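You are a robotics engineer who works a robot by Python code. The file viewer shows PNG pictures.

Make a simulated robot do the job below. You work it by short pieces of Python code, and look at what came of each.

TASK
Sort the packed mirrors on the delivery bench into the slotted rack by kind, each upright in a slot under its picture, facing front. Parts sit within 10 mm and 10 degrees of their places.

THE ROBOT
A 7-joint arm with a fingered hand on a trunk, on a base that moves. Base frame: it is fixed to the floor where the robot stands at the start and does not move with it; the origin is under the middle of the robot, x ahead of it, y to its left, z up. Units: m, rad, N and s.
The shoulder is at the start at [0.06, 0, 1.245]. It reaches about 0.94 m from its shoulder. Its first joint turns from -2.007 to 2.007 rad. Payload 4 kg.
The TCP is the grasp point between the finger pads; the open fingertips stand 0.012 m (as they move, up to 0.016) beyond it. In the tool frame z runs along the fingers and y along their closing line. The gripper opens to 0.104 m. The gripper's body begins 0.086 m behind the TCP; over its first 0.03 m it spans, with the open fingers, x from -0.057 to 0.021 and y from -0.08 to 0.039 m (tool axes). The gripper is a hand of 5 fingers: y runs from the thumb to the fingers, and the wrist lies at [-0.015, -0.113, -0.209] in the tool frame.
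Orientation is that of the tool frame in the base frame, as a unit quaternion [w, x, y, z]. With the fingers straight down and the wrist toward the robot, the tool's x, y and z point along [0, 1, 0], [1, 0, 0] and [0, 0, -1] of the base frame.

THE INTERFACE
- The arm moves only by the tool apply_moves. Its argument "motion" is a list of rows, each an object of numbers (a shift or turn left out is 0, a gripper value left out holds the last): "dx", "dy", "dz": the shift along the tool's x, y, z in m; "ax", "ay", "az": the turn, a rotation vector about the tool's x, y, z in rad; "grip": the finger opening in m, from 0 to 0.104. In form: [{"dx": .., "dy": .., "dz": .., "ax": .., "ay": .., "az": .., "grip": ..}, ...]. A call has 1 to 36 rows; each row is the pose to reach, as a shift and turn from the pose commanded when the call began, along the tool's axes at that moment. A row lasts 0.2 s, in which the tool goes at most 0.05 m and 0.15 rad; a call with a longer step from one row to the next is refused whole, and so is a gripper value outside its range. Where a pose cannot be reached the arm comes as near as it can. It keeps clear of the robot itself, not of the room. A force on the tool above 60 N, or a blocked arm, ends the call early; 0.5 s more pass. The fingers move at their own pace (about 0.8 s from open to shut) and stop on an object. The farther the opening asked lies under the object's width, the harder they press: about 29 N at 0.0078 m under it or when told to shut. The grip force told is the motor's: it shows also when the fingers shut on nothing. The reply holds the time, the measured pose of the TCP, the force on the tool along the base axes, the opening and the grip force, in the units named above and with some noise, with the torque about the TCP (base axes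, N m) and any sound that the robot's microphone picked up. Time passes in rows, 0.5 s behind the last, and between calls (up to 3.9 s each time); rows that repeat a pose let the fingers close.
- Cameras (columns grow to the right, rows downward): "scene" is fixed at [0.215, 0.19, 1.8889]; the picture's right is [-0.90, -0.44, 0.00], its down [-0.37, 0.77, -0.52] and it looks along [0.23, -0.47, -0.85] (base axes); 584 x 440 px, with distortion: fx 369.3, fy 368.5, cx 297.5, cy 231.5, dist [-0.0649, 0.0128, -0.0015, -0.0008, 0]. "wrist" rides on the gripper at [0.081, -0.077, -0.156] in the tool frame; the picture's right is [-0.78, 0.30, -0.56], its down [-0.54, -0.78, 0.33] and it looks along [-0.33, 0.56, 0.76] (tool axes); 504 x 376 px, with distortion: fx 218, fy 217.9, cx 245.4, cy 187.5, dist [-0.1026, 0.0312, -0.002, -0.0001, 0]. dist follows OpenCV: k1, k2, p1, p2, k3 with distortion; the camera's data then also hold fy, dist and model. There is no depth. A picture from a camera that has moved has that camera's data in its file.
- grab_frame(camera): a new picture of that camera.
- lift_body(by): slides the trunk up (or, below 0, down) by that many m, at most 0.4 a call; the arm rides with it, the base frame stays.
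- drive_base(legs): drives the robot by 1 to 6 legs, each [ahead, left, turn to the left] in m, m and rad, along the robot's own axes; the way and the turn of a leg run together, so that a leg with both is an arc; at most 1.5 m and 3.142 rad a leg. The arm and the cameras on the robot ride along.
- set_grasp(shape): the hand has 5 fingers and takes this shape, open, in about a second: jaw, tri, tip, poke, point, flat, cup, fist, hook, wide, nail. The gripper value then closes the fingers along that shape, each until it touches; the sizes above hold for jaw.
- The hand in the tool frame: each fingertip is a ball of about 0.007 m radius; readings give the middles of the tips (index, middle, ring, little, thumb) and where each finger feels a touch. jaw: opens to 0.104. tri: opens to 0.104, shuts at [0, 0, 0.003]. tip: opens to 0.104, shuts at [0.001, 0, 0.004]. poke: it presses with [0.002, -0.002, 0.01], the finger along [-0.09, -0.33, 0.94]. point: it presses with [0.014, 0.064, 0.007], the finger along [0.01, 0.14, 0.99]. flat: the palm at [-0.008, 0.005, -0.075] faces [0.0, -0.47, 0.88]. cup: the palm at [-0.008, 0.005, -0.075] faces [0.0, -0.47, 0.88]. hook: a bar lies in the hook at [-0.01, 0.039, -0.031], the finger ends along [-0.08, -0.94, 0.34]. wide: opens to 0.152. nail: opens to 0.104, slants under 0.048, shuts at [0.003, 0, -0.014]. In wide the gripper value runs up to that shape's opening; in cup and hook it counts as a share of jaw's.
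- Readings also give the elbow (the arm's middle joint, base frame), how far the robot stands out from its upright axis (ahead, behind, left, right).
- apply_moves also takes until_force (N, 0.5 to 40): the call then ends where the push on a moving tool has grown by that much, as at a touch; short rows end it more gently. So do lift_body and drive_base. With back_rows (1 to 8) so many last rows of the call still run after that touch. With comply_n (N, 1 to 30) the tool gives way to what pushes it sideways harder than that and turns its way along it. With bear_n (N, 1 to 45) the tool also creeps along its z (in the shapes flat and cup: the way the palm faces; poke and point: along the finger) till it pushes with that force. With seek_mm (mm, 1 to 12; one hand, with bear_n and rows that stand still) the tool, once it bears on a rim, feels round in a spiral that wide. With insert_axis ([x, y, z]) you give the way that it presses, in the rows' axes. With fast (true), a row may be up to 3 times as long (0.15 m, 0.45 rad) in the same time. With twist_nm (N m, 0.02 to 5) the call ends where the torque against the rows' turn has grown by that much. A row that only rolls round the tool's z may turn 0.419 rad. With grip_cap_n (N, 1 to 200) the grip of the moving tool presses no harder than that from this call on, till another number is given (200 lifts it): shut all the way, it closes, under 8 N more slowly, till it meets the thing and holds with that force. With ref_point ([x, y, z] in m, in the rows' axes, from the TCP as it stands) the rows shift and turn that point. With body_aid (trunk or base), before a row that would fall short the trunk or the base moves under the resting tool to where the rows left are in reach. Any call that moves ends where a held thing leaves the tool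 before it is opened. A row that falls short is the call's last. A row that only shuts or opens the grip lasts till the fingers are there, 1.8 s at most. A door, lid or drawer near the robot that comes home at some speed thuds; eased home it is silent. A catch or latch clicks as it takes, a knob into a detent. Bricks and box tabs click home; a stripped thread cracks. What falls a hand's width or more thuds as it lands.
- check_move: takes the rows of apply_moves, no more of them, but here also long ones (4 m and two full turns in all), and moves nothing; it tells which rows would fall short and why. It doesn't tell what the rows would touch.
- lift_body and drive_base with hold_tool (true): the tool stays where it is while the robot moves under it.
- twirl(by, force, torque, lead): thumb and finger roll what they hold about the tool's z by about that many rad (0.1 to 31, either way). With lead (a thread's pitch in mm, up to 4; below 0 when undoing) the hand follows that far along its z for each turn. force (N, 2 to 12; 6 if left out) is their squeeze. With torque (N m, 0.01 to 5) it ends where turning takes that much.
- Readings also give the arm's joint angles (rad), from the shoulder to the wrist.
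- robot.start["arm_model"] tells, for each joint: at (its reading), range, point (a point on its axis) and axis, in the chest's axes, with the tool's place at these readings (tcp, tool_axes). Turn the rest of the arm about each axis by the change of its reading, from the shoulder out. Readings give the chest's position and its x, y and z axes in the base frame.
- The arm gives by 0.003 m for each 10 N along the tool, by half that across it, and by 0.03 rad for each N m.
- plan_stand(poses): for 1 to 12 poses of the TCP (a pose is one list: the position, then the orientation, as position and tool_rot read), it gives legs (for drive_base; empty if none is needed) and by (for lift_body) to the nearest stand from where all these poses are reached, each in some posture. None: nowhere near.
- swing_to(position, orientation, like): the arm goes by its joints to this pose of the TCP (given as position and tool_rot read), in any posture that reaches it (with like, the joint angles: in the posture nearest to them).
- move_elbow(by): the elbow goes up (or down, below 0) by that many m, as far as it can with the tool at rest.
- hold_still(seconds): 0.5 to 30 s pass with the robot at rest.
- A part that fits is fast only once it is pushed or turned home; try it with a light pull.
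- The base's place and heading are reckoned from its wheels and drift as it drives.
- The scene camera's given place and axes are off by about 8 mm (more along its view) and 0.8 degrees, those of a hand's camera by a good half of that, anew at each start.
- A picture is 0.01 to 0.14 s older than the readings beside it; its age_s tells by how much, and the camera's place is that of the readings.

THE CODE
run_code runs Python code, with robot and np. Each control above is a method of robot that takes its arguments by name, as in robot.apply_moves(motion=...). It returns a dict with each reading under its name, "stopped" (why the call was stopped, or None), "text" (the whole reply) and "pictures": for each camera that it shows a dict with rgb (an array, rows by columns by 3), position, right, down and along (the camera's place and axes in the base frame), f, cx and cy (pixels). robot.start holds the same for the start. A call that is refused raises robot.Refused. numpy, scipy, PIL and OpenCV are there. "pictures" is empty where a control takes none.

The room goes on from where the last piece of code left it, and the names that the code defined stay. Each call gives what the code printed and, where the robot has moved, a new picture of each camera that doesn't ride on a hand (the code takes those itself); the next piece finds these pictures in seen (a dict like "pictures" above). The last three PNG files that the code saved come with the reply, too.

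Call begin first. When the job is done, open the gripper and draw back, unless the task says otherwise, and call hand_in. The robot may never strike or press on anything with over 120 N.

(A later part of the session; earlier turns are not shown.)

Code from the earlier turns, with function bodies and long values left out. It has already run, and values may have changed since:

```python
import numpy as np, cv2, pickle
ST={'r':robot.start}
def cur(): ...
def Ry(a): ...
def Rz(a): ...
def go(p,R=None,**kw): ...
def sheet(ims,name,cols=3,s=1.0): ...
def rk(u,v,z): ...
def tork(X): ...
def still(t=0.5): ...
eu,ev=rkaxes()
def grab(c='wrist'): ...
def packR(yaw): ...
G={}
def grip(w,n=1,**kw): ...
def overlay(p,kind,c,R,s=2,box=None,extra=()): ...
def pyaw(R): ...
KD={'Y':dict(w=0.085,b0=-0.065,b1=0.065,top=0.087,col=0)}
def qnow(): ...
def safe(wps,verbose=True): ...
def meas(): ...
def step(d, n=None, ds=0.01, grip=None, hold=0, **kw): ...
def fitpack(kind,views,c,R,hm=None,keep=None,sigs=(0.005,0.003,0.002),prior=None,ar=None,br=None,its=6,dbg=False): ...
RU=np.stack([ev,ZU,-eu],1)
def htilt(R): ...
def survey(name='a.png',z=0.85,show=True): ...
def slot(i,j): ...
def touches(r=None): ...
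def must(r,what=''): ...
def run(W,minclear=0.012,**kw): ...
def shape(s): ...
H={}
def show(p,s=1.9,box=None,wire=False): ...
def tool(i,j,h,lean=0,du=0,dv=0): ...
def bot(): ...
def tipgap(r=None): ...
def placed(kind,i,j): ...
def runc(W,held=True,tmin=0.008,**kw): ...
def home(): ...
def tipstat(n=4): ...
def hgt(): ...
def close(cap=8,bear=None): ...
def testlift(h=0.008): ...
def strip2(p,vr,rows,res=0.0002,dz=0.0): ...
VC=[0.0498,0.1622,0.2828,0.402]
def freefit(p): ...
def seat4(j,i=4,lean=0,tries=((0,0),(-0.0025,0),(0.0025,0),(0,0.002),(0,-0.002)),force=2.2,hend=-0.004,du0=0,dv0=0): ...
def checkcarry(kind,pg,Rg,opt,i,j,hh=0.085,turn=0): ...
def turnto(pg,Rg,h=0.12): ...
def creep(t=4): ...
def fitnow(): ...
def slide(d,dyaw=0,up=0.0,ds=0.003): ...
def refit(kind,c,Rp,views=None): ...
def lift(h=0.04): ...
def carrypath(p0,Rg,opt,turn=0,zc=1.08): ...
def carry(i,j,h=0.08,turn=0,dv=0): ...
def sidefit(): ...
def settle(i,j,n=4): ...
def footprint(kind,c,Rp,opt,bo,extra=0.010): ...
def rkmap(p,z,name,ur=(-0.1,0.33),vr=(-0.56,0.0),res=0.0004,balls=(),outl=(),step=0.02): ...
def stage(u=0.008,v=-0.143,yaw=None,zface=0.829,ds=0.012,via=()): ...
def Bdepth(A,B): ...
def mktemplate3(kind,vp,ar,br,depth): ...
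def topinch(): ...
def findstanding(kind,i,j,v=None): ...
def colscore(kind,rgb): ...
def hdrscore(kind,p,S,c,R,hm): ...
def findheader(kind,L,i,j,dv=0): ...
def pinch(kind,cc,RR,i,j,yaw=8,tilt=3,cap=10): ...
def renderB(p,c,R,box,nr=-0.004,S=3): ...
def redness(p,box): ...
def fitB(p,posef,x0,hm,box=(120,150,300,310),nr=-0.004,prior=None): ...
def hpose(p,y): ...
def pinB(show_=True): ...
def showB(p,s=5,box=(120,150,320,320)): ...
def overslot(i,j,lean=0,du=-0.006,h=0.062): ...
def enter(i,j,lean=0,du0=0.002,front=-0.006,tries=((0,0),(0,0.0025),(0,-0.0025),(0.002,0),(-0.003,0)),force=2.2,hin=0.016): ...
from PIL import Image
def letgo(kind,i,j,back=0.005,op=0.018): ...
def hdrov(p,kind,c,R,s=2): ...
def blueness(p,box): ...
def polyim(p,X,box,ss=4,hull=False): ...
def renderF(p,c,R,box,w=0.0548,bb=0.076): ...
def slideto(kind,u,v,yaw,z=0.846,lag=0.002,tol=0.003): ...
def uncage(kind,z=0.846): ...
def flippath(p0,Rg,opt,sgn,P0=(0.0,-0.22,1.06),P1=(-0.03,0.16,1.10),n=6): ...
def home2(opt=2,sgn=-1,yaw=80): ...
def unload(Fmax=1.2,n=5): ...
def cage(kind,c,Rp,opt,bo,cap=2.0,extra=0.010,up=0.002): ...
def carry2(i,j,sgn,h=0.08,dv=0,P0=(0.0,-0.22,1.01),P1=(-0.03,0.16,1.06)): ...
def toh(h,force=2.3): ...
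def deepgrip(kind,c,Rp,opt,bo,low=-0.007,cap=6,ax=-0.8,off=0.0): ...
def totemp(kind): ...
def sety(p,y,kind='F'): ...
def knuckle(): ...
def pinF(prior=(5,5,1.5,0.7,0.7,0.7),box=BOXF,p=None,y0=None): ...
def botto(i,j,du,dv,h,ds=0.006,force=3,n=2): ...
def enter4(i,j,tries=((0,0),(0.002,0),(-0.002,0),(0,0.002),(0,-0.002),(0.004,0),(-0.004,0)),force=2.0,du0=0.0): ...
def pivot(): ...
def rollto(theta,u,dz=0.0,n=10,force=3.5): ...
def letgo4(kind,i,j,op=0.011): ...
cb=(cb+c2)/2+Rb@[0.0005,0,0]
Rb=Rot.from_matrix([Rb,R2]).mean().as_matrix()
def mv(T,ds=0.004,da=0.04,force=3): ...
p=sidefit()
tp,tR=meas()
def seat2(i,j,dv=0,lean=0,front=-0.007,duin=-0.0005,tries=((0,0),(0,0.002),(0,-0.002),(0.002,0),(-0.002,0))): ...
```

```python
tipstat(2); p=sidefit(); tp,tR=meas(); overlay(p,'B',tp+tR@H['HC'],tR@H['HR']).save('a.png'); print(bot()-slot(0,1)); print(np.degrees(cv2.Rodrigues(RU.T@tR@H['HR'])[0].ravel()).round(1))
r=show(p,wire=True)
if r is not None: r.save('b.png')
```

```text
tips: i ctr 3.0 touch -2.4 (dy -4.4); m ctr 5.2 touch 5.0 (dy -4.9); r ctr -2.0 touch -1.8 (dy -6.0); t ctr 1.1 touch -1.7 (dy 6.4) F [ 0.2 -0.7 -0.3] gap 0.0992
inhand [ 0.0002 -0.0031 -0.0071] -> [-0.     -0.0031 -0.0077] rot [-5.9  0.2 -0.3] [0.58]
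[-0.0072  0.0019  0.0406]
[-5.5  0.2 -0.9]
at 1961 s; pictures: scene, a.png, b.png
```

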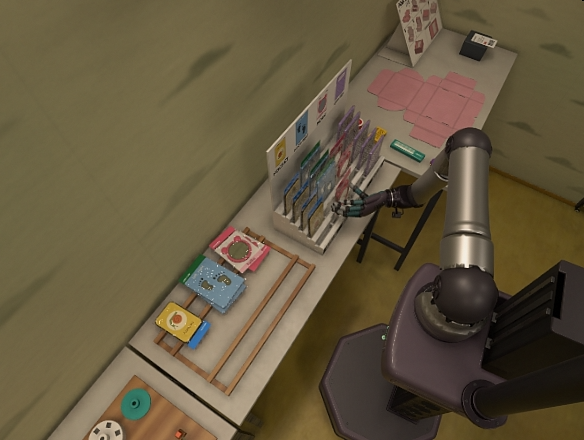

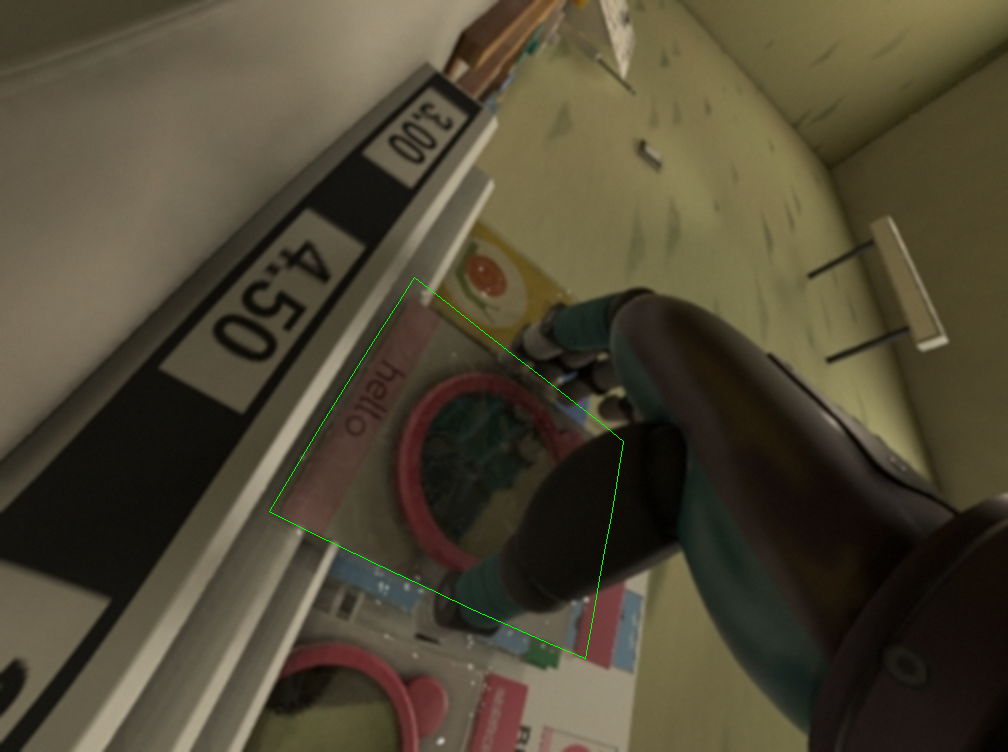

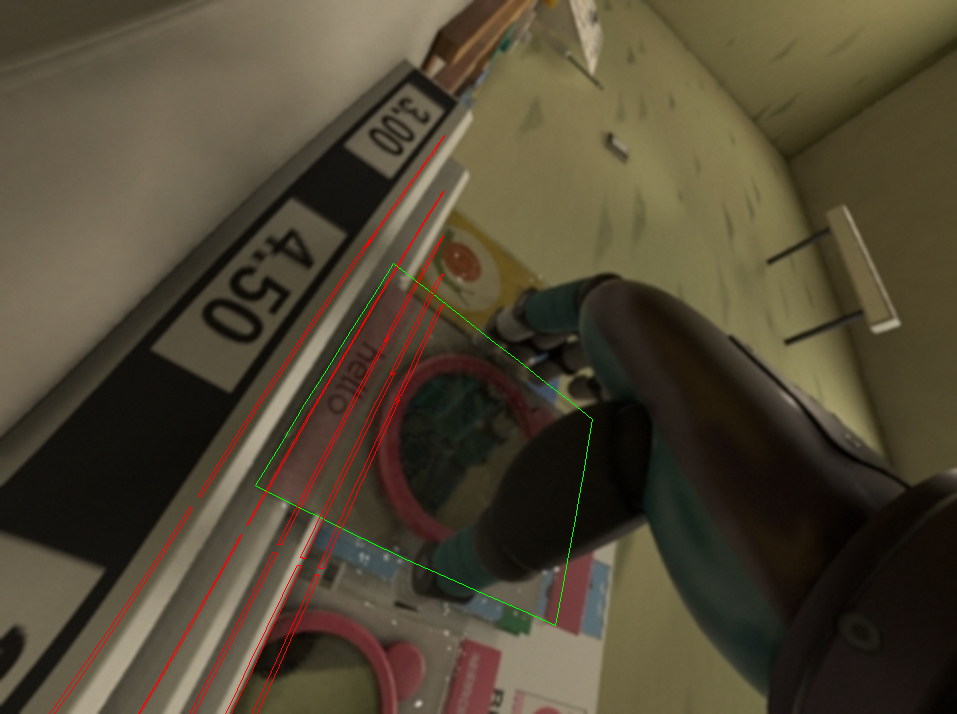

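```python
def refit_in():
    H['HC0']=H['HC'].copy(); H['HR0']=H['HR'].copy(); p=sidefit(); tp,tR=meas(); print('  bottom',bot()-slot(0,1),'att',np.degrees(cv2.Rodrigues(RU.T@tR@H['HR'])[0].ravel()).round(1)); return p
refit_in(); mv(tool(0,1,0.040,0,-0.004,0.001),ds=0.002,da=0.02); still(0.6); p=refit_in(); tipstat(2)
tp,tR=meas(); overlay(p,'B',tp+tR@H['HC'],tR@H['HR']).save('a.png')
```

```text
inhand [-0.     -0.0031 -0.0077] -> [-0.     -0.0032 -0.0079] rot [-0.3  0.   0.1] [0.58]
  bottom [-0.0077  0.0021  0.0406] att [-5.8  0.3 -0.8]
inhand [-0.     -0.0032 -0.0079] -> [ 0.0005 -0.0044 -0.0081] rot [-1.2 -0.2  0.1] [0.56]
  bottom [-0.005   0.0024  0.0385] att [-1.5 -0.3  0.4]
  tips: i ctr 4.3 touch -3.7 (dy -6.7); m ctr 5.2 touch 5.0 (dy -5.6); r ctr 0.4 touch -0.1 (dy -5.4); t ctr 1.0 touch -2.4 (dy 7.5) F [ 0.4 -0.4 -0.3] gap 0.1017
at 1964 s; pictures: scene, a.png
```

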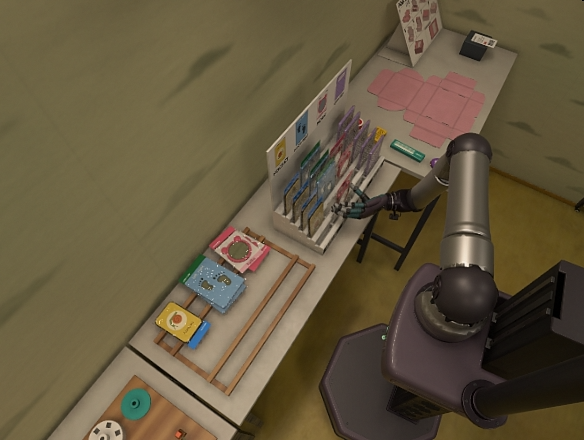

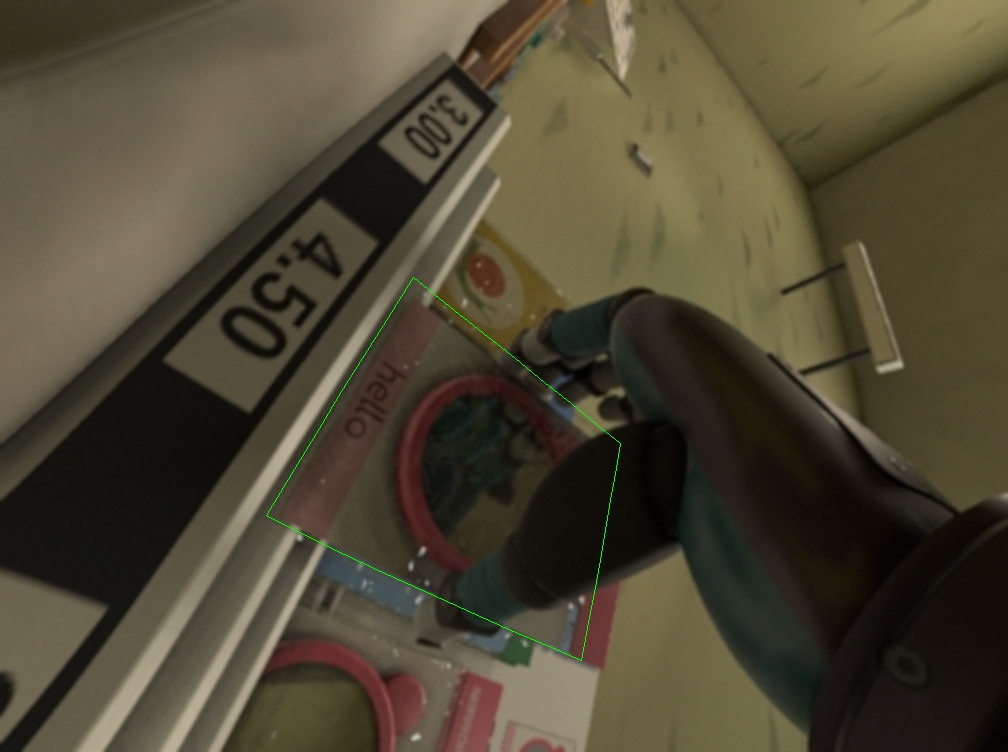

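```python
mv(tool(0,1,0.039,1.5,-0.005,0.001),ds=0.002,da=0.02); still(0.5); refit_in()
for k in range(3):
    step(eu*0.002); r=still(0.8); print(r['mean force']); p=refit_in()
tp,tR=meas(); overlay(p,'B',tp+tR@H['HC'],tR@H['HR']).save('a.png')
```

```text
inhand [ 0.0005 -0.0044 -0.0081] -> [ 0.0007 -0.0038 -0.0087] rot [-0.4  0.  -0.3] [0.55]
  bottom [-0.0044  0.0019  0.0387] att [ 0.9 -0.2 -0.3]
[-0.34, 0.13, -0.53]
inhand [ 0.0007 -0.0038 -0.0087] -> [ 0.001  -0.004  -0.0089] rot [-0.9 -0.1 -0.4] [0.55]
  bottom [-0.0045  0.0013  0.0388] att [ 0.  -0.5 -0.5]
[-0.12, 0.1, -0.49]
inhand [ 0.001  -0.004  -0.0089] -> [ 0.0007 -0.0042 -0.0084] rot [-1.8 -0.1  0.2] [0.56]
  bottom [-0.004   0.0015  0.0392] att [-1.7 -0.5 -0.5]
[-0.38, -0.2, -0.56]
inhand [ 0.0007 -0.0042 -0.0084] -> [ 0.0006 -0.0041 -0.0078] rot [-3.4  0.   0.1] [0.57]
  bottom [-0.0049  0.002   0.0399] att [-5.1 -0.5 -0.4]
at 1970 s; pictures: scene, a.png
```

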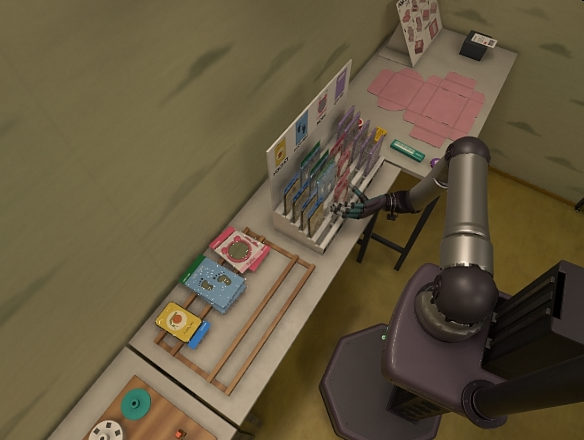

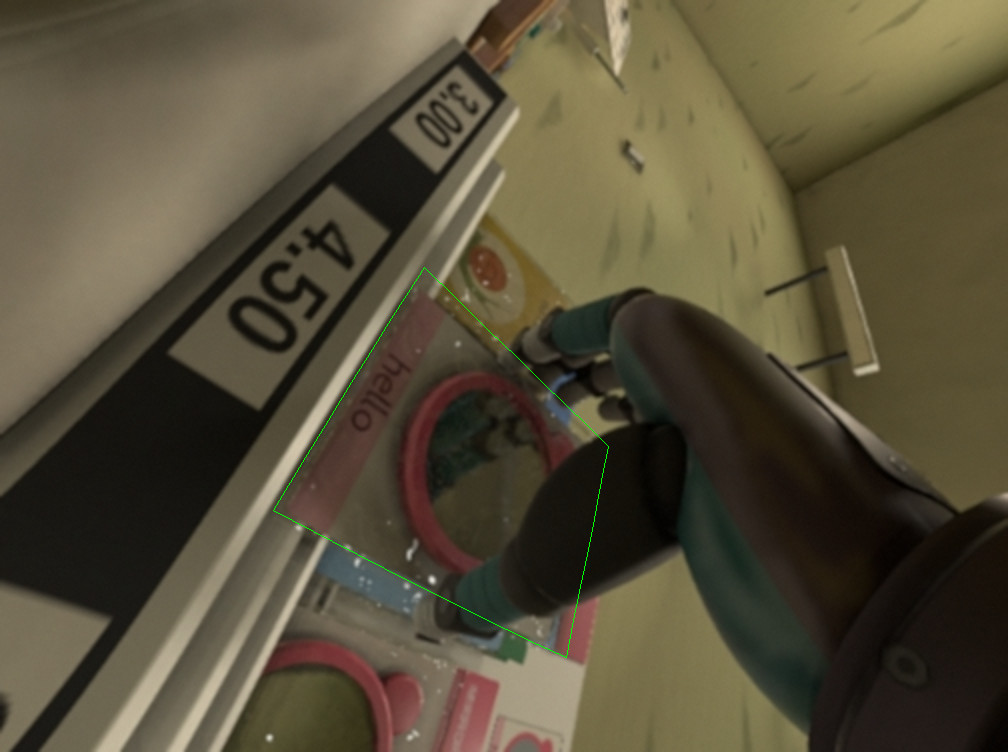

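```python
step(-eu*0.005,ds=0.002); still(0.6); p=grab(); tp,tR=p['tp'],p['tR']
for y0 in (0,3):
    cc,RR,q=fitpack('B',[p],tp+tR@H['HC'],tR@H['HR']@Ry(y0),prior=[.003,.003,.004,.08,.1,.03],sigs=(0.004,0.0025,0.0015),its=10)
    print(y0,tR.T@(cc-tp),np.degrees(cv2.Rodrigues(RU.T@RR)[0].ravel()).round(1),q,tork(cc+RR@[0,-0.066,-0.00425])-slot(0,1))
tipstat(4); print(np.degrees(np.arcsin(tR[2,2])))
overlay(p,'B',cc,RR).save('a.png'); ps=grab('scene'); Image.fromarray(ps['rgb']).crop((270,130,410,250)).resize((1120,960),Image.LANCZOS).save('b.png')
```

```text
0 [ 0.0003 -0.0041 -0.0076] [-4.8  0.3 -0.2] [0.57] [-0.0092  0.0018  0.0394]
3 [ 0.0003 -0.0041 -0.0075] [-4.8  0.5 -0.2] [0.57] [-0.0091  0.0018  0.0394]
  tips: i ctr 4.9 touch -4.2 (dy -4.2); m ctr 4.2 touch 4.3 (dy -5.7); r ctr 0.8 touch 2.0 (dy -6.7); t ctr 1.0 touch -2.0 (dy 6.0) F [ 0.1  0.3 -0.4] gap 0.0994
4.9577698865456545
at 1973 s; pictures: scene, a.png, b.png
```

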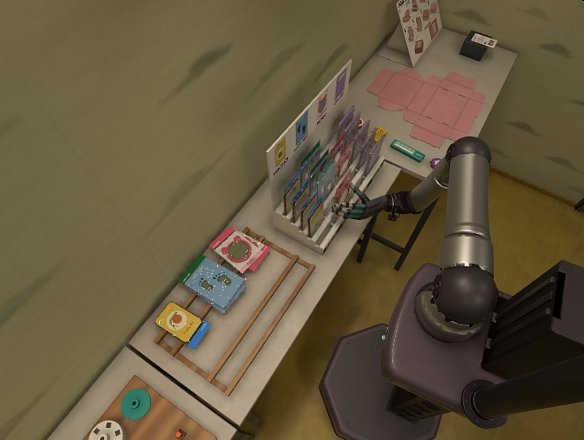

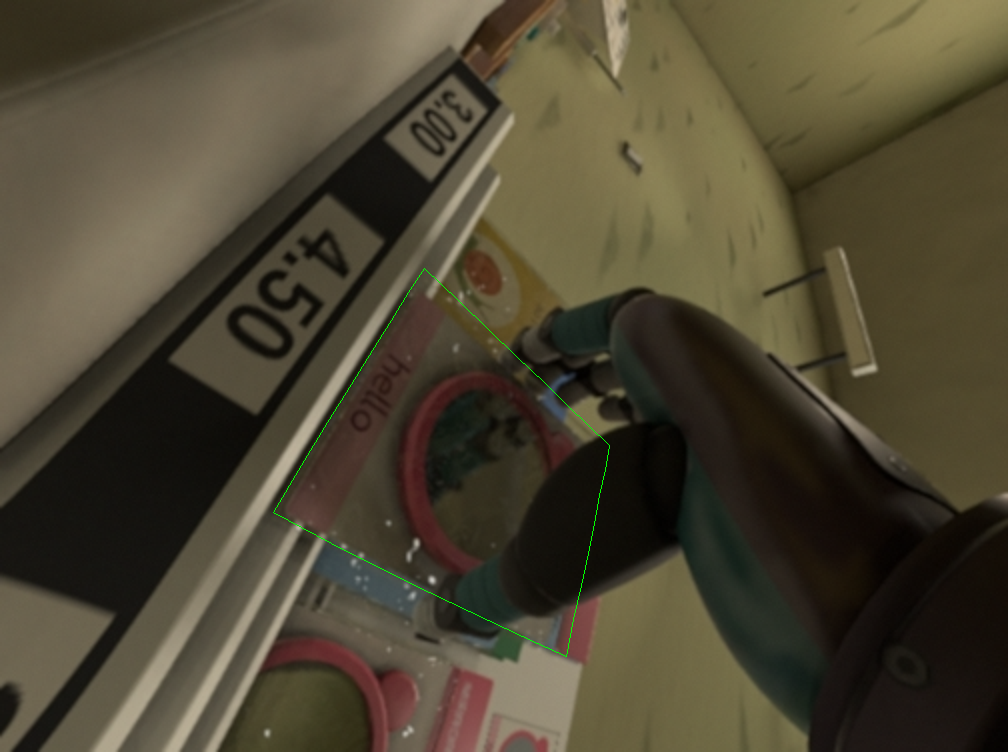

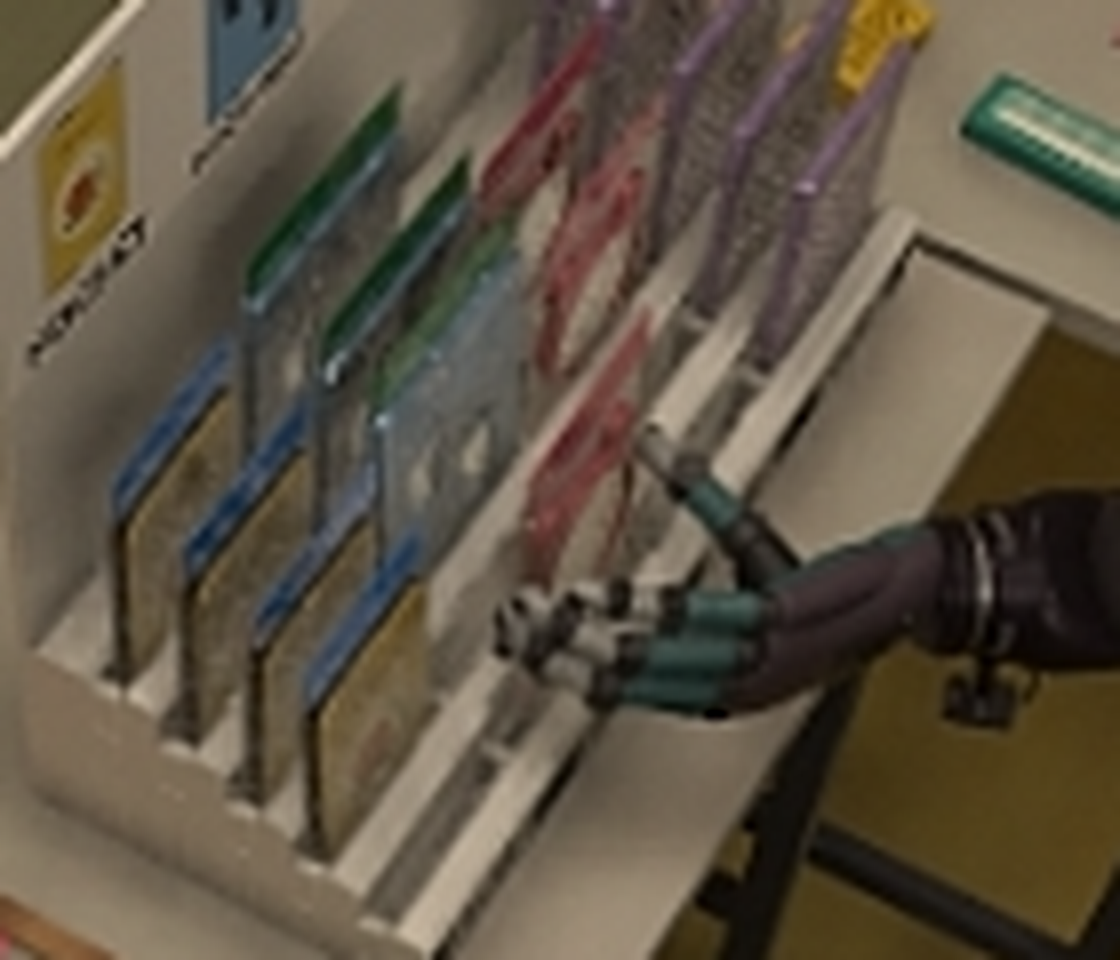

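```python
H['HC'],H['HR']=tR.T@(cc-tp),tR.T@RR
T=tool(0,1,0.039,-1,-0.0065,0.0); safe([T,tool(0,1,-0.004,-1,-0.0065,0.0)]); print(np.degrees(np.arcsin(T[1][2,2])))
print({k:v for k,v in ST['r'].items() if k not in('text','pictures')})
```

```text
q [ 1.37  1.58  0.15  1.29 -1.92 -1.64 -1.36] m 0.37 e 0.000 jump 0.04 (0.034, 'table', 0) elb [-0.29  0.2   1.24]
  q [ 1.36  1.71  0.15  1.15 -1.92 -1.65 -1.35] m 0.36 e 0.000 jump 0.07 (0.032, 'table', 0) elb [-0.29  0.19  1.19]
  check: every row is in reach
8.744290744806642
{'stopped': None, 't': 1973.1, 'position': [0.404, -0.512, 0.9187], 'tool_rot': [0.736, 0.029, 0.675, -0.035], 'contact_force': [0.0, -0.1, -0.6], 'mean force': [-0.5, 0.26, -0.57], 'ft_torque': [0.01, 0.0, 0.0], 'width': 0.0931, 'grip_force': 5.9, 'shape': 'wide', 'fingertips': [[0.0051, 0.0531, 0.0049], [-0.0112, 0.0538, 0.0042], [-0.0282, 0.0548, 0.0008], [-0.0435, 0.0485, -0.0149], [0.0003, -0.0599, 0.001]], 'touch': [[0.0058, 0.049, -0.0042], [-0.0109, 0.0485, 0.0042], [-0.0273, 0.0477, 0.0021], None, [0.0002, -0.0533, -0.002]], 'joint angles': [1.363, 1.546, 0.134, 1.311, -1.916, -1.607, -1.314], 'elbow': [0.1199, -0.5181, 1.2503], "joints allow a turn about the tool's z of": [4.538, -1.396], 'trunk travel left (down, up)': [-0.821, 0.169], 'robot x, y, heading': [-0.0134, -0.174, 0.005], 'stands out': [0.436, 0.276, 0.276, 0.491], 'chest position': [-0.0143, -0.1783, 1.2412], 'chest axes': [[1.0, 0.0038, -0.0006], [-0.0038, 1.0, 0.0013], [0.0006, -0.0013, 1.0]]}
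at 1973 s; pictures: scene
```

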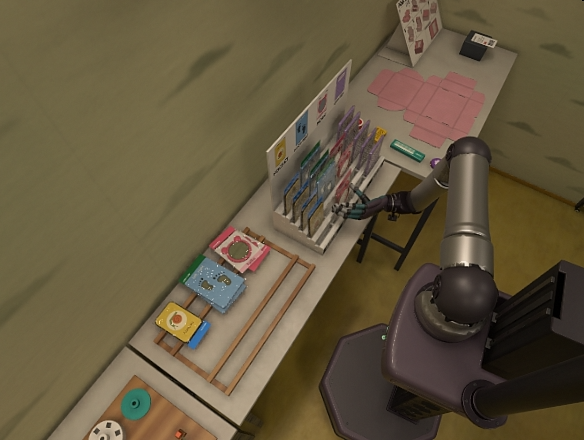

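```python
def ftq(n=4):
    F=[];Tq=[]
    for k in range(n): r=still(0.5); F.append(r['mean force']); Tq.append(r['ft_torque'])
    F=np.mean(F,0); Tq=np.mean(Tq,0); f=np.array([F@eu,F@ev,F[2]]); t=np.array([Tq@eu,Tq@ev,Tq[2]]); print('F(u,v,z)',f.round(2),'T(u,v,z)',t.round(3)); return f,t
mv(T,ds=0.002,da=0.02); still(0.5); refit_in(); f0,t0=ftq(3)
r=step([0,0,-0.018],ds=0.0012,until_force=2.0); print(r['stopped'],bot()-slot(0,1)); f1,t1=ftq(3); p=refit_in(); print((f1-f0).round(2),(t1-t0).round(3))
tp,tR=meas(); overlay(p,'B',tp+tR@H['HC'],tR@H['HR']).save('a.png')
```

```text
inhand [ 0.0003 -0.0041 -0.0075] -> [ 0.     -0.0042 -0.0078] rot [ 1.2 -0.2 -0.3] [0.56]
  bottom [-0.0048  0.0005  0.0403] att [ 0.5 -0.2 -0.4]
F(u,v,z) [-0.04  0.07 -0.5 ] T(u,v,z) [0.014 0.009 0.017]
None [-0.0034  0.0015  0.0219]
F(u,v,z) [ 0.1  -0.17 -0.6 ] T(u,v,z) [-0.008 -0.013  0.003]
inhand [ 0.     -0.0042 -0.0078] -> [ 0.0031 -0.0033 -0.0096] rot [ 0.9 -0.2 -0.2] [0.37]
  bottom [-0.0037  0.0005  0.0188] att [ 1.3 -0.4 -0.7]
[ 0.14 -0.24 -0.1 ] [-0.022 -0.021 -0.013]
at 1982 s; pictures: scene, a.png
```

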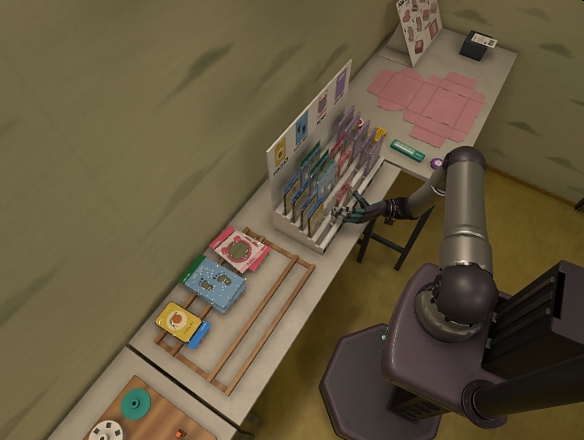

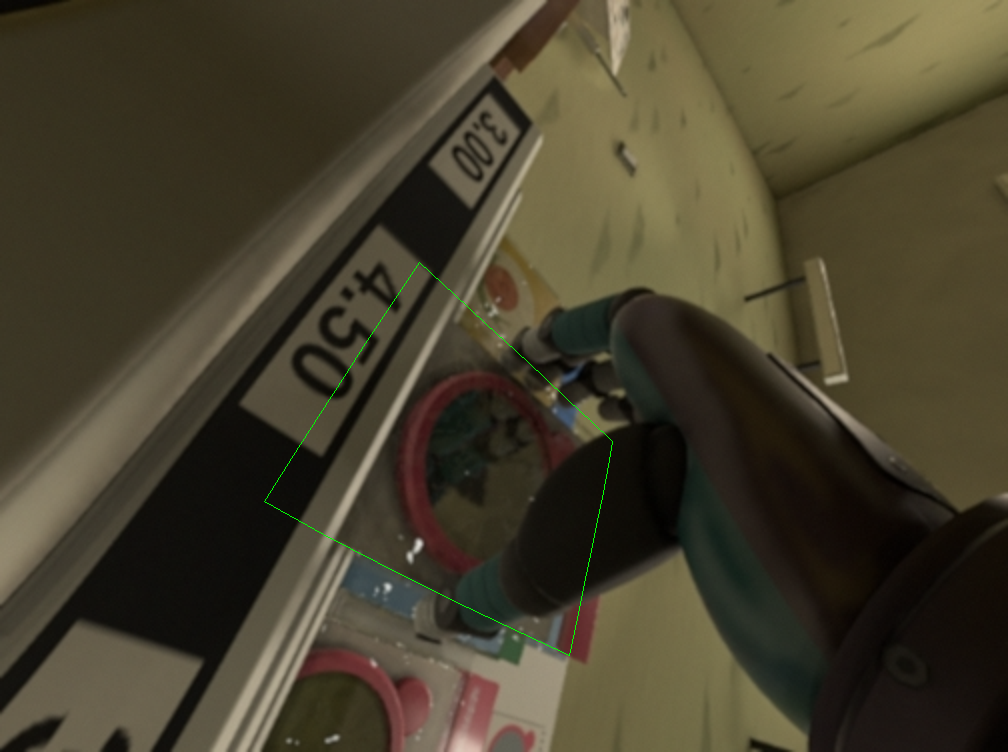

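```python
H['HC'],H['HR']=H['HC0'].copy(),H['HR0'].copy()
r=step([0,0,-0.028],ds=0.0015,until_force=2.3); print(r['stopped'],bot()-slot(0,1)); r=still(0.7); print(r['mean force'],touches(r))
def release2(extra=0.014,back=0.04,shift=True):
    k=KD[H['kind']]; tp,tR=cur(); y=H['HC'][1] if shift else 0
    g=min(k['w']+extra,0.104) if H['kind']=='Y' else k['w']+extra
    r=grip(g); 
    if abs(y)>0.001: r=step(tR[:,1]*y,ds=0.002)
    r=still(0.5); print('open',round(tipgap(),4),touches(r))
    must(step(-eu*0.025,ds=0.005,until_force=4),'back'); must(step(-eu*(back-0.025)+[0,0,0.01],ds=0.012),'back')
    tp,tR=cur(); run([(np.r_[tp[:2],max(1.05,tp[2]+0.1)],tR)])
if bot()[2]-slot(0,1)[2]<0.005:
    H['vtemp']=bot()[1]; release2(); placed('B',0,1)
    topinch(); cc,RR,L=findstanding('B',0,1,H['vtemp']); cc,RR=findheader('B',L,0,1,H['vtemp']-VC[1]); ST['L']=L
    sheet([hdrov(p,'B',cc,RR) for p in L],'a.png',cols=2,s=0.9)
```

```text
stopped in row 19: the force on the tool changed by as much as was asked; the commanded pose now lies on the row's line, as far along as the tool got [-0.0044  0.0002 -0.0045]
[-0.36, 0.07, 1.25] touch: [[0.0052, 0.0491, -0.0044], [-0.0113, 0.0486, 0.004], [-0.0281, 0.0491, 0.0016], -, [0.0003, -0.0533, -0.0025]]
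open 0.116 no touch
standing: pivot [-0.0022  0.1589  0.957 ] rot [ 3.4 -0.8 -0. ] [0.52 0.47]
header: lean -0.5 dv -0.0001 dz -0.0004 score 0.45 pivot [0.0011 0.1621 0.9571]
at 2005 s; pictures: scene, a.png
```

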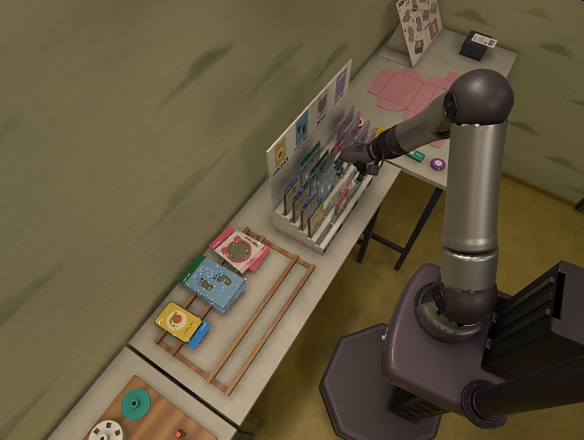

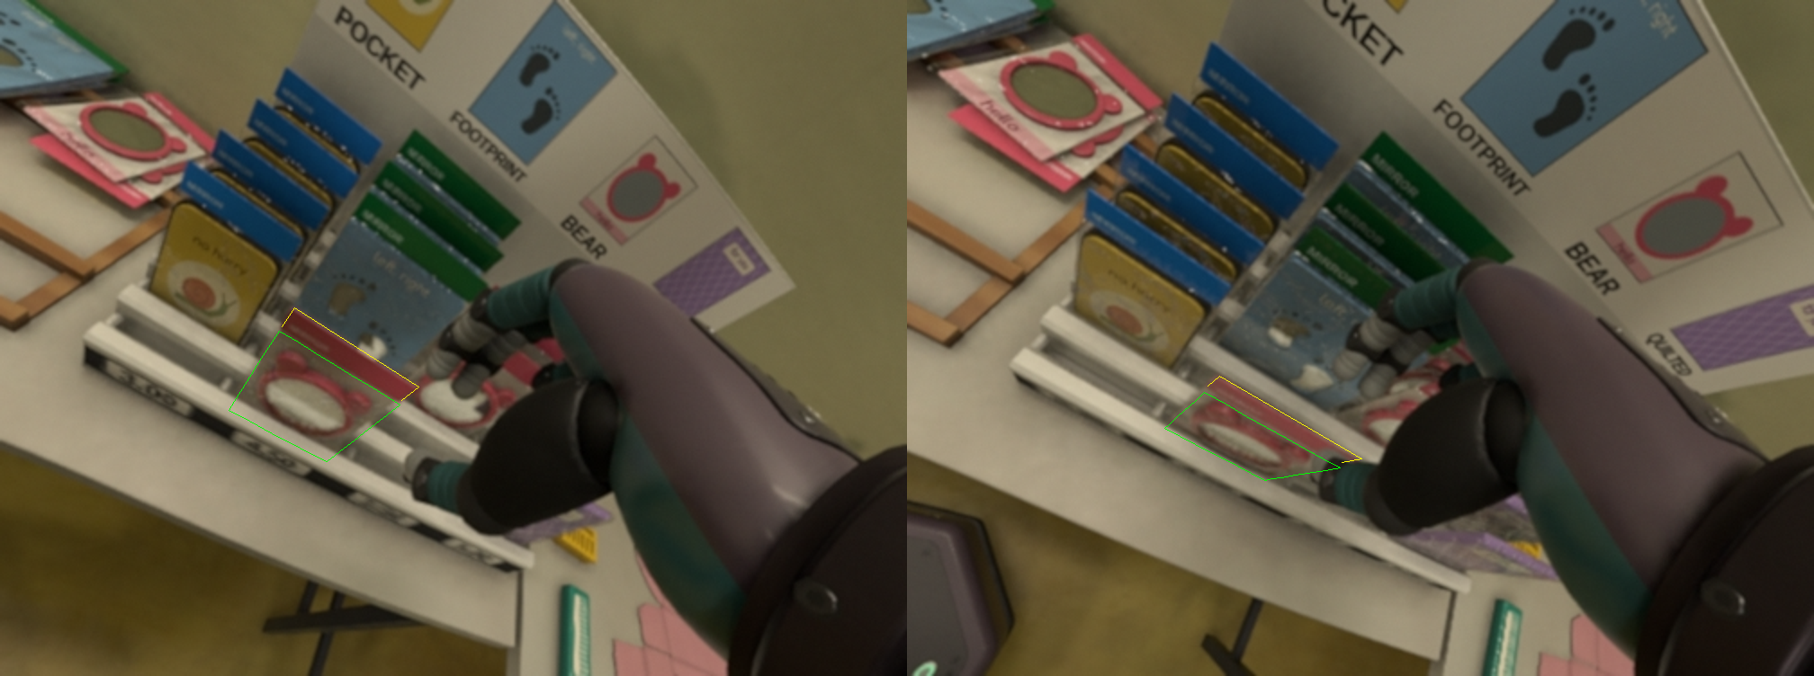

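```python
grip(0.022); pinch('B',cc,RR,0,1); p=pinB()
def att():
    tp,tR=meas(); return np.degrees(cv2.Rodrigues(RU.T@tR@H['HR'])[0].ravel()).round(1)
T=tool(0,1,0.10,5.0,-0.025); runc([(cur()[0]+[0,0,0.04]-eu*0.01,cur()[1]),T],ds=0.015,da=0.04); still(1.0); p=pinB(); print(htilt(cur()[1]),att())
r=showB(p)
if r is not None: r.save('a.png')
```

```text
pinched 0.0 10.6 [0.02, 0.09, -0.18] touch: [[0.01, 0.0014, 0.0044], [-0.0077, -0.0014, 0.0031], -, -, [0.0, -0.0022, 0.0032]]
piv [-0.0008  0.0005  0.0032]
out [0.02, 0.19, -0.45] touch: [[0.0088, -0.0011, 0.0029], [-0.0096, 0.0006, 0.0031], -, -, [-0.0003, -0.0011, 0.0024]]
pinB [-2.9 13.6 -1.5  1.5 -0.7  0.5] 636 bottom [-0.0089  0.1583  0.8747]
pinB [-4.2 11.3 -1.1  1.3 -0.7  0.4] 486 bottom [-0.0274  0.1622  0.9131]
10.31355828108191 [ 3.4 -2.4  0. ]
at 2024 s; pictures: scene, a.png
```

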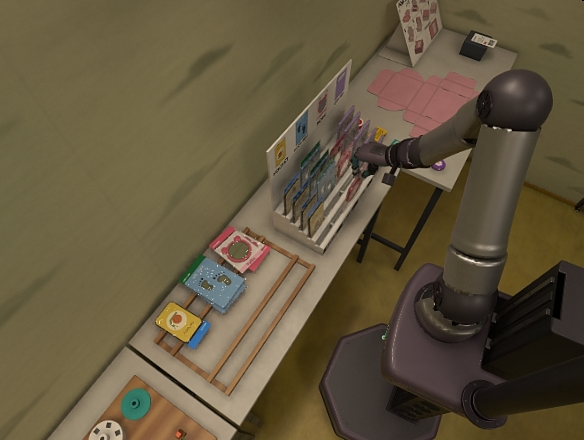

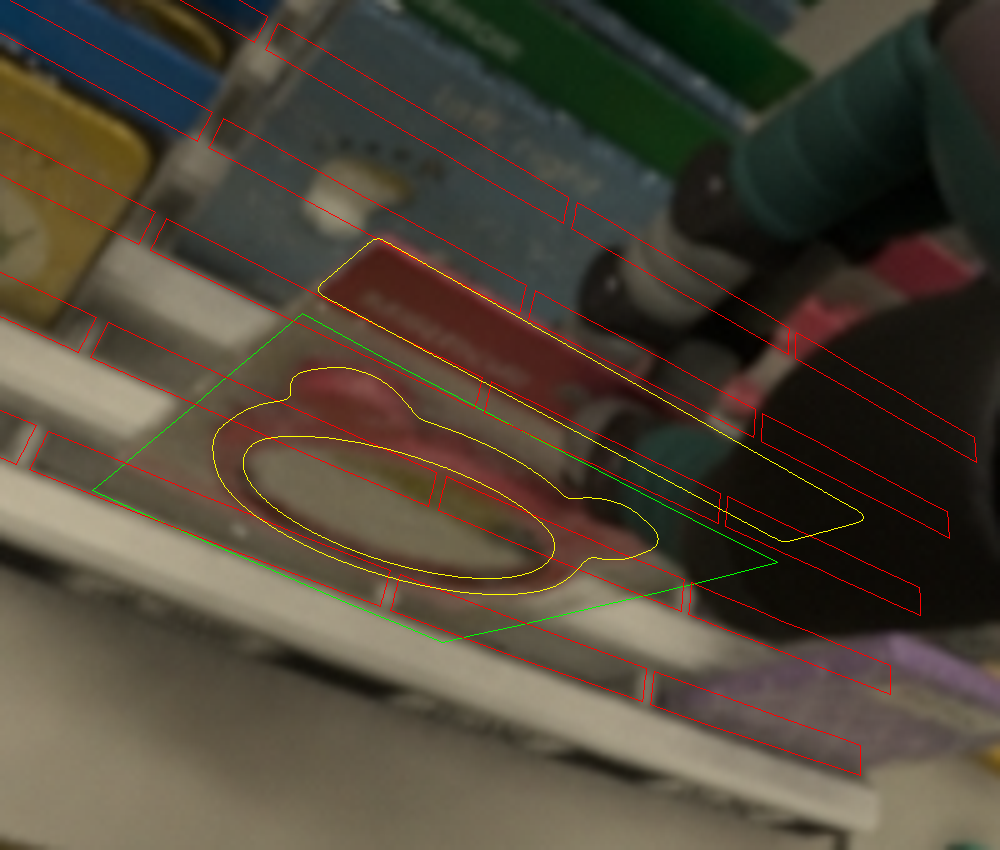

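```python
T=tool(0,1,0.10,5.3,-0.025); must(go(*T,ds=0.01,da=0.03)); still(0.8); p=pinB(); print(htilt(cur()[1]),att())
T,dz=overslot(4,2,lean=5.0,du=-0.001); still(0.7); p=pinB(); print(dz,bot()-slot(4,2),knuckle(),att(),qnow())
r=showB(p)
if r is not None: r.save('a.png')
```

```text
pinB [-4.4 10.2 -1.3  1.2 -1.1  0.5] 520 bottom [-0.0258  0.1615  0.9137]
12.219144097634203 [ 5.1 -1.2 -0.2]
pinB [-4.2  8.8 -0.9  1.4 -1.   0.2] 1676 bottom [0.1292 0.284  1.0391]
0.08999999999999986 [0.0004 0.0012 0.1536] 0.15561075880549624 [ 5.2 -1.2  0. ] [ 0.906  0.723 -0.131  1.255 -2.091 -0.798  1.656]
at 2031 s; pictures: scene, a.png
```

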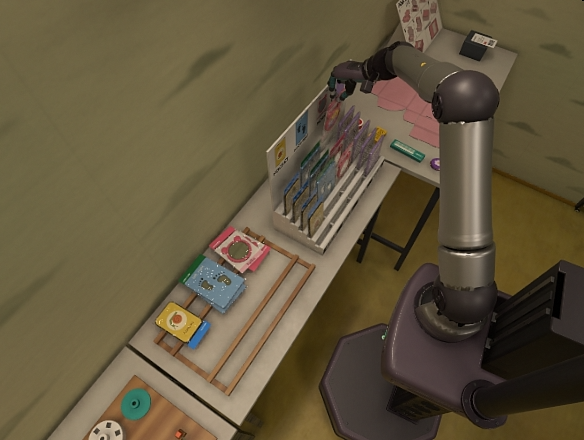

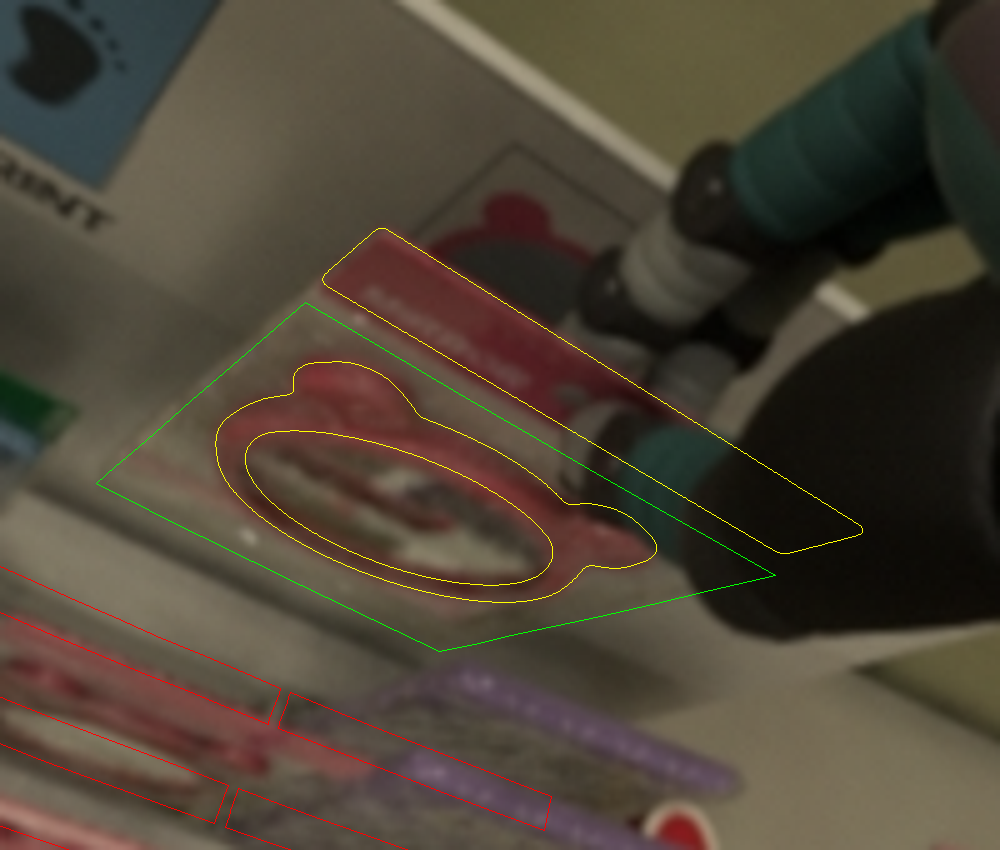

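```python
tp,tR=cur(); P0=tp+tR@ST['piv']; R=Rz(0.8)@tR; must(go(P0-R@ST['piv'],R)); still(0.5)
botto(4,2,-0.0005,0,0.12,ds=0.008); p=pinB(); print(att(),knuckle()); r=showB(p)
if r is not None: r.save('a.png')
```

```text
pinB [-4.5  8.7 -1.   1.2 -0.8  0.2] 2115 bottom [0.1285 0.2829 1.0041]
[ 4.8 -0.7 -0.1] 0.15565605141346683
at 2036 s; pictures: scene, a.png
```

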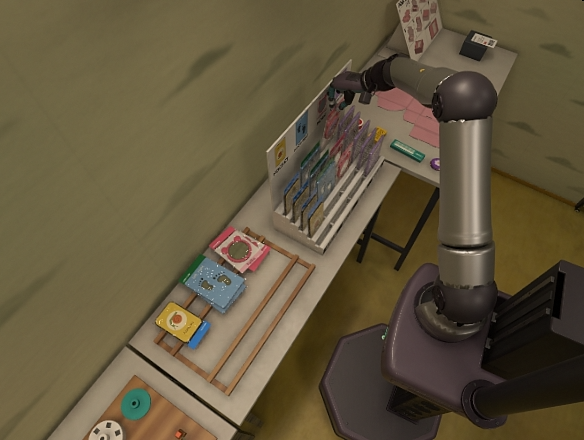

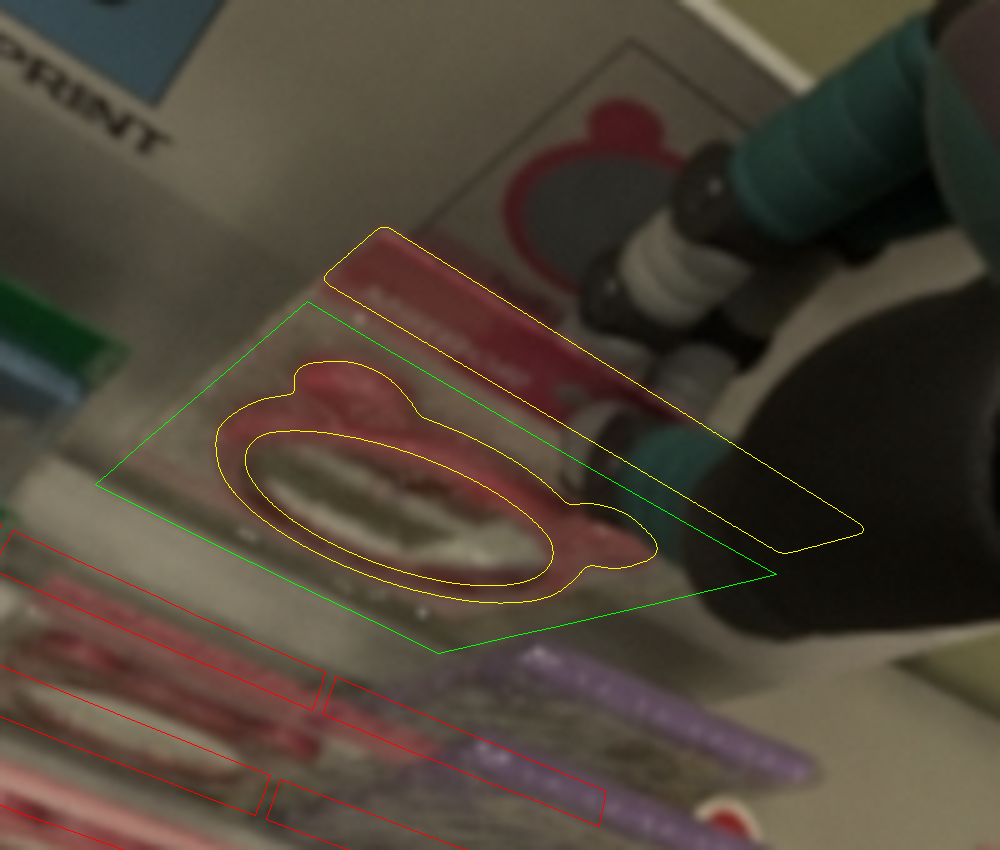

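```python
botto(4,2,0,0,0.046,ds=0.008); print(knuckle())
h=enter4(4,2,tries=((0,0),(-0.002,0),(0.002,0),(-0.004,0),(0,0.002),(0,-0.002),(0.004,0))); print(h,knuckle())
r=step([0,0,-0.025],ds=0.0012,until_force=2.3); print(r['stopped'],bot()-slot(4,2)); r=still(1.0); print(r['mean force'],touches(r),knuckle(),pivot(),htilt(cur()[1]))
```

```text
0.1555954200561936
try 0 0 [ 0.001  -0.0002  0.0363] -> [-0.     -0.0003  0.0213] free [ 0.19 -0.04 -0.38]
0.021280544878963026 0.15765946663187566
stopped in row 20: the force on the tool changed by as much as was asked; the commanded pose now lies on the row's line, as far along as the tool got [0.0001 0.0001 0.001 ]
[0.07, -0.08, 1.08] touch: [[0.0084, -0.0005, 0.0042], [-0.0087, 0.0002, 0.003], -, -, [0.0, -0.0026, 0.0029]] 0.15637000147830962 [0.1177 0.2844 1.0304] 12.004761063028393
at 2051 s; pictures: scene
```

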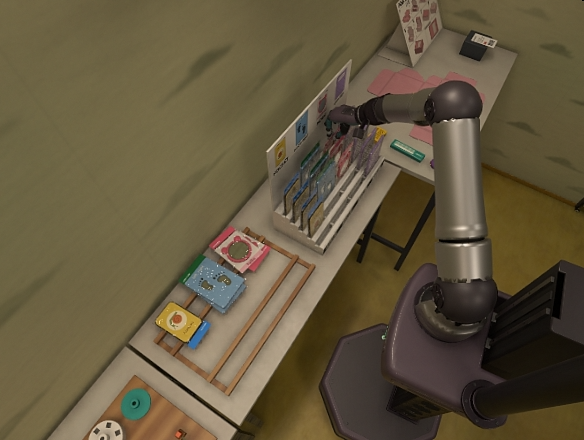

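```python
grip(0.0,1,grip_cap_n=6)
rollto(20,0.1230,0.0005); rollto(27,0.1292,0.0003)
p=letgo4('B',4,2); Image.fromarray(p['rgb']).resize((1008,752),Image.LANCZOS).save('a.png')
home(); shape('wide'); V=survey()
r=fitpack('F',V[1:],*G['F3a'],prior=[.004,.004,.0005,.002,.002,.05]); print('F3a',tork(r[0]),pyaw(r[1]),r[2]); G['F3a']=(np.r_[r[0][:2],0.8375],packR(pyaw(r[1])))
r=fitpack('B',V[1:],*G['B4'],prior=[.004,.004,.0005,.002,.002,.05]); print('B4',tork(r[0]),pyaw(r[1]),r[2]); G['B4']=(np.r_[r[0][:2],0.8375],packR(pyaw(r[1])))
r=fitpack('Y',V[1:],rk(0.222,-0.432,0.829),packR(176),sigs=(0.008,0.005,0.003,0.0015),prior=[.006,.006,.0005,.002,.002,.08]); print('Y5',tork(r[0]),pyaw(r[1]),r[2]); G['Y5']=(np.r_[r[0][:2],0.829],packR(pyaw(r[1])))
OL=[('F',*G['F3a']),('B',*G['B4']),('Y',*G['Y5'])]
rkmap(V[1],0.832,'b.png',res=0.0005,outl=OL)
```

```text
roll None pivot [0.1232 0.2837 1.0302] tilt 19.9 knuckle 0.1556 [-0.01, -0.27, 0.77] touch: [[0.0089, 0.0006, 0.0032], [-0.009, 0.0011, 0.002], -, -, [0.0, -0.0018, 0.0034]]
roll None pivot [0.1287 0.2825 1.031 ] tilt 27.1 knuckle 0.1549 [-0.79, -0.42, -0.16] touch: [[0.0102, 0.0021, -0.0015], [-0.0083, 0.0016, 0.0004], -, -, [0.0002, -0.0029, 0.0052]]
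open 0.0114 [-0.07, -0.14, -0.06] no touch
home q [ 0.464  0.424  0.372  2.072 -2.34  -0.686  1.155]
q [-0.73   1.042 -0.667  1.166 -2.489 -1.061  1.869]
F3a [ 0.2079 -0.2771  0.8363] -4.854031458048037 [0.81 0.79]
B4 [ 0.2098 -0.1482  0.8362] -14.405771173758572 [0.72 0.58]
Y5 [ 0.2246 -0.4351  0.8274] 176.7118241918925 [0.71 0.6 ]
at 2076 s; pictures: scene, a.png, b.png
```

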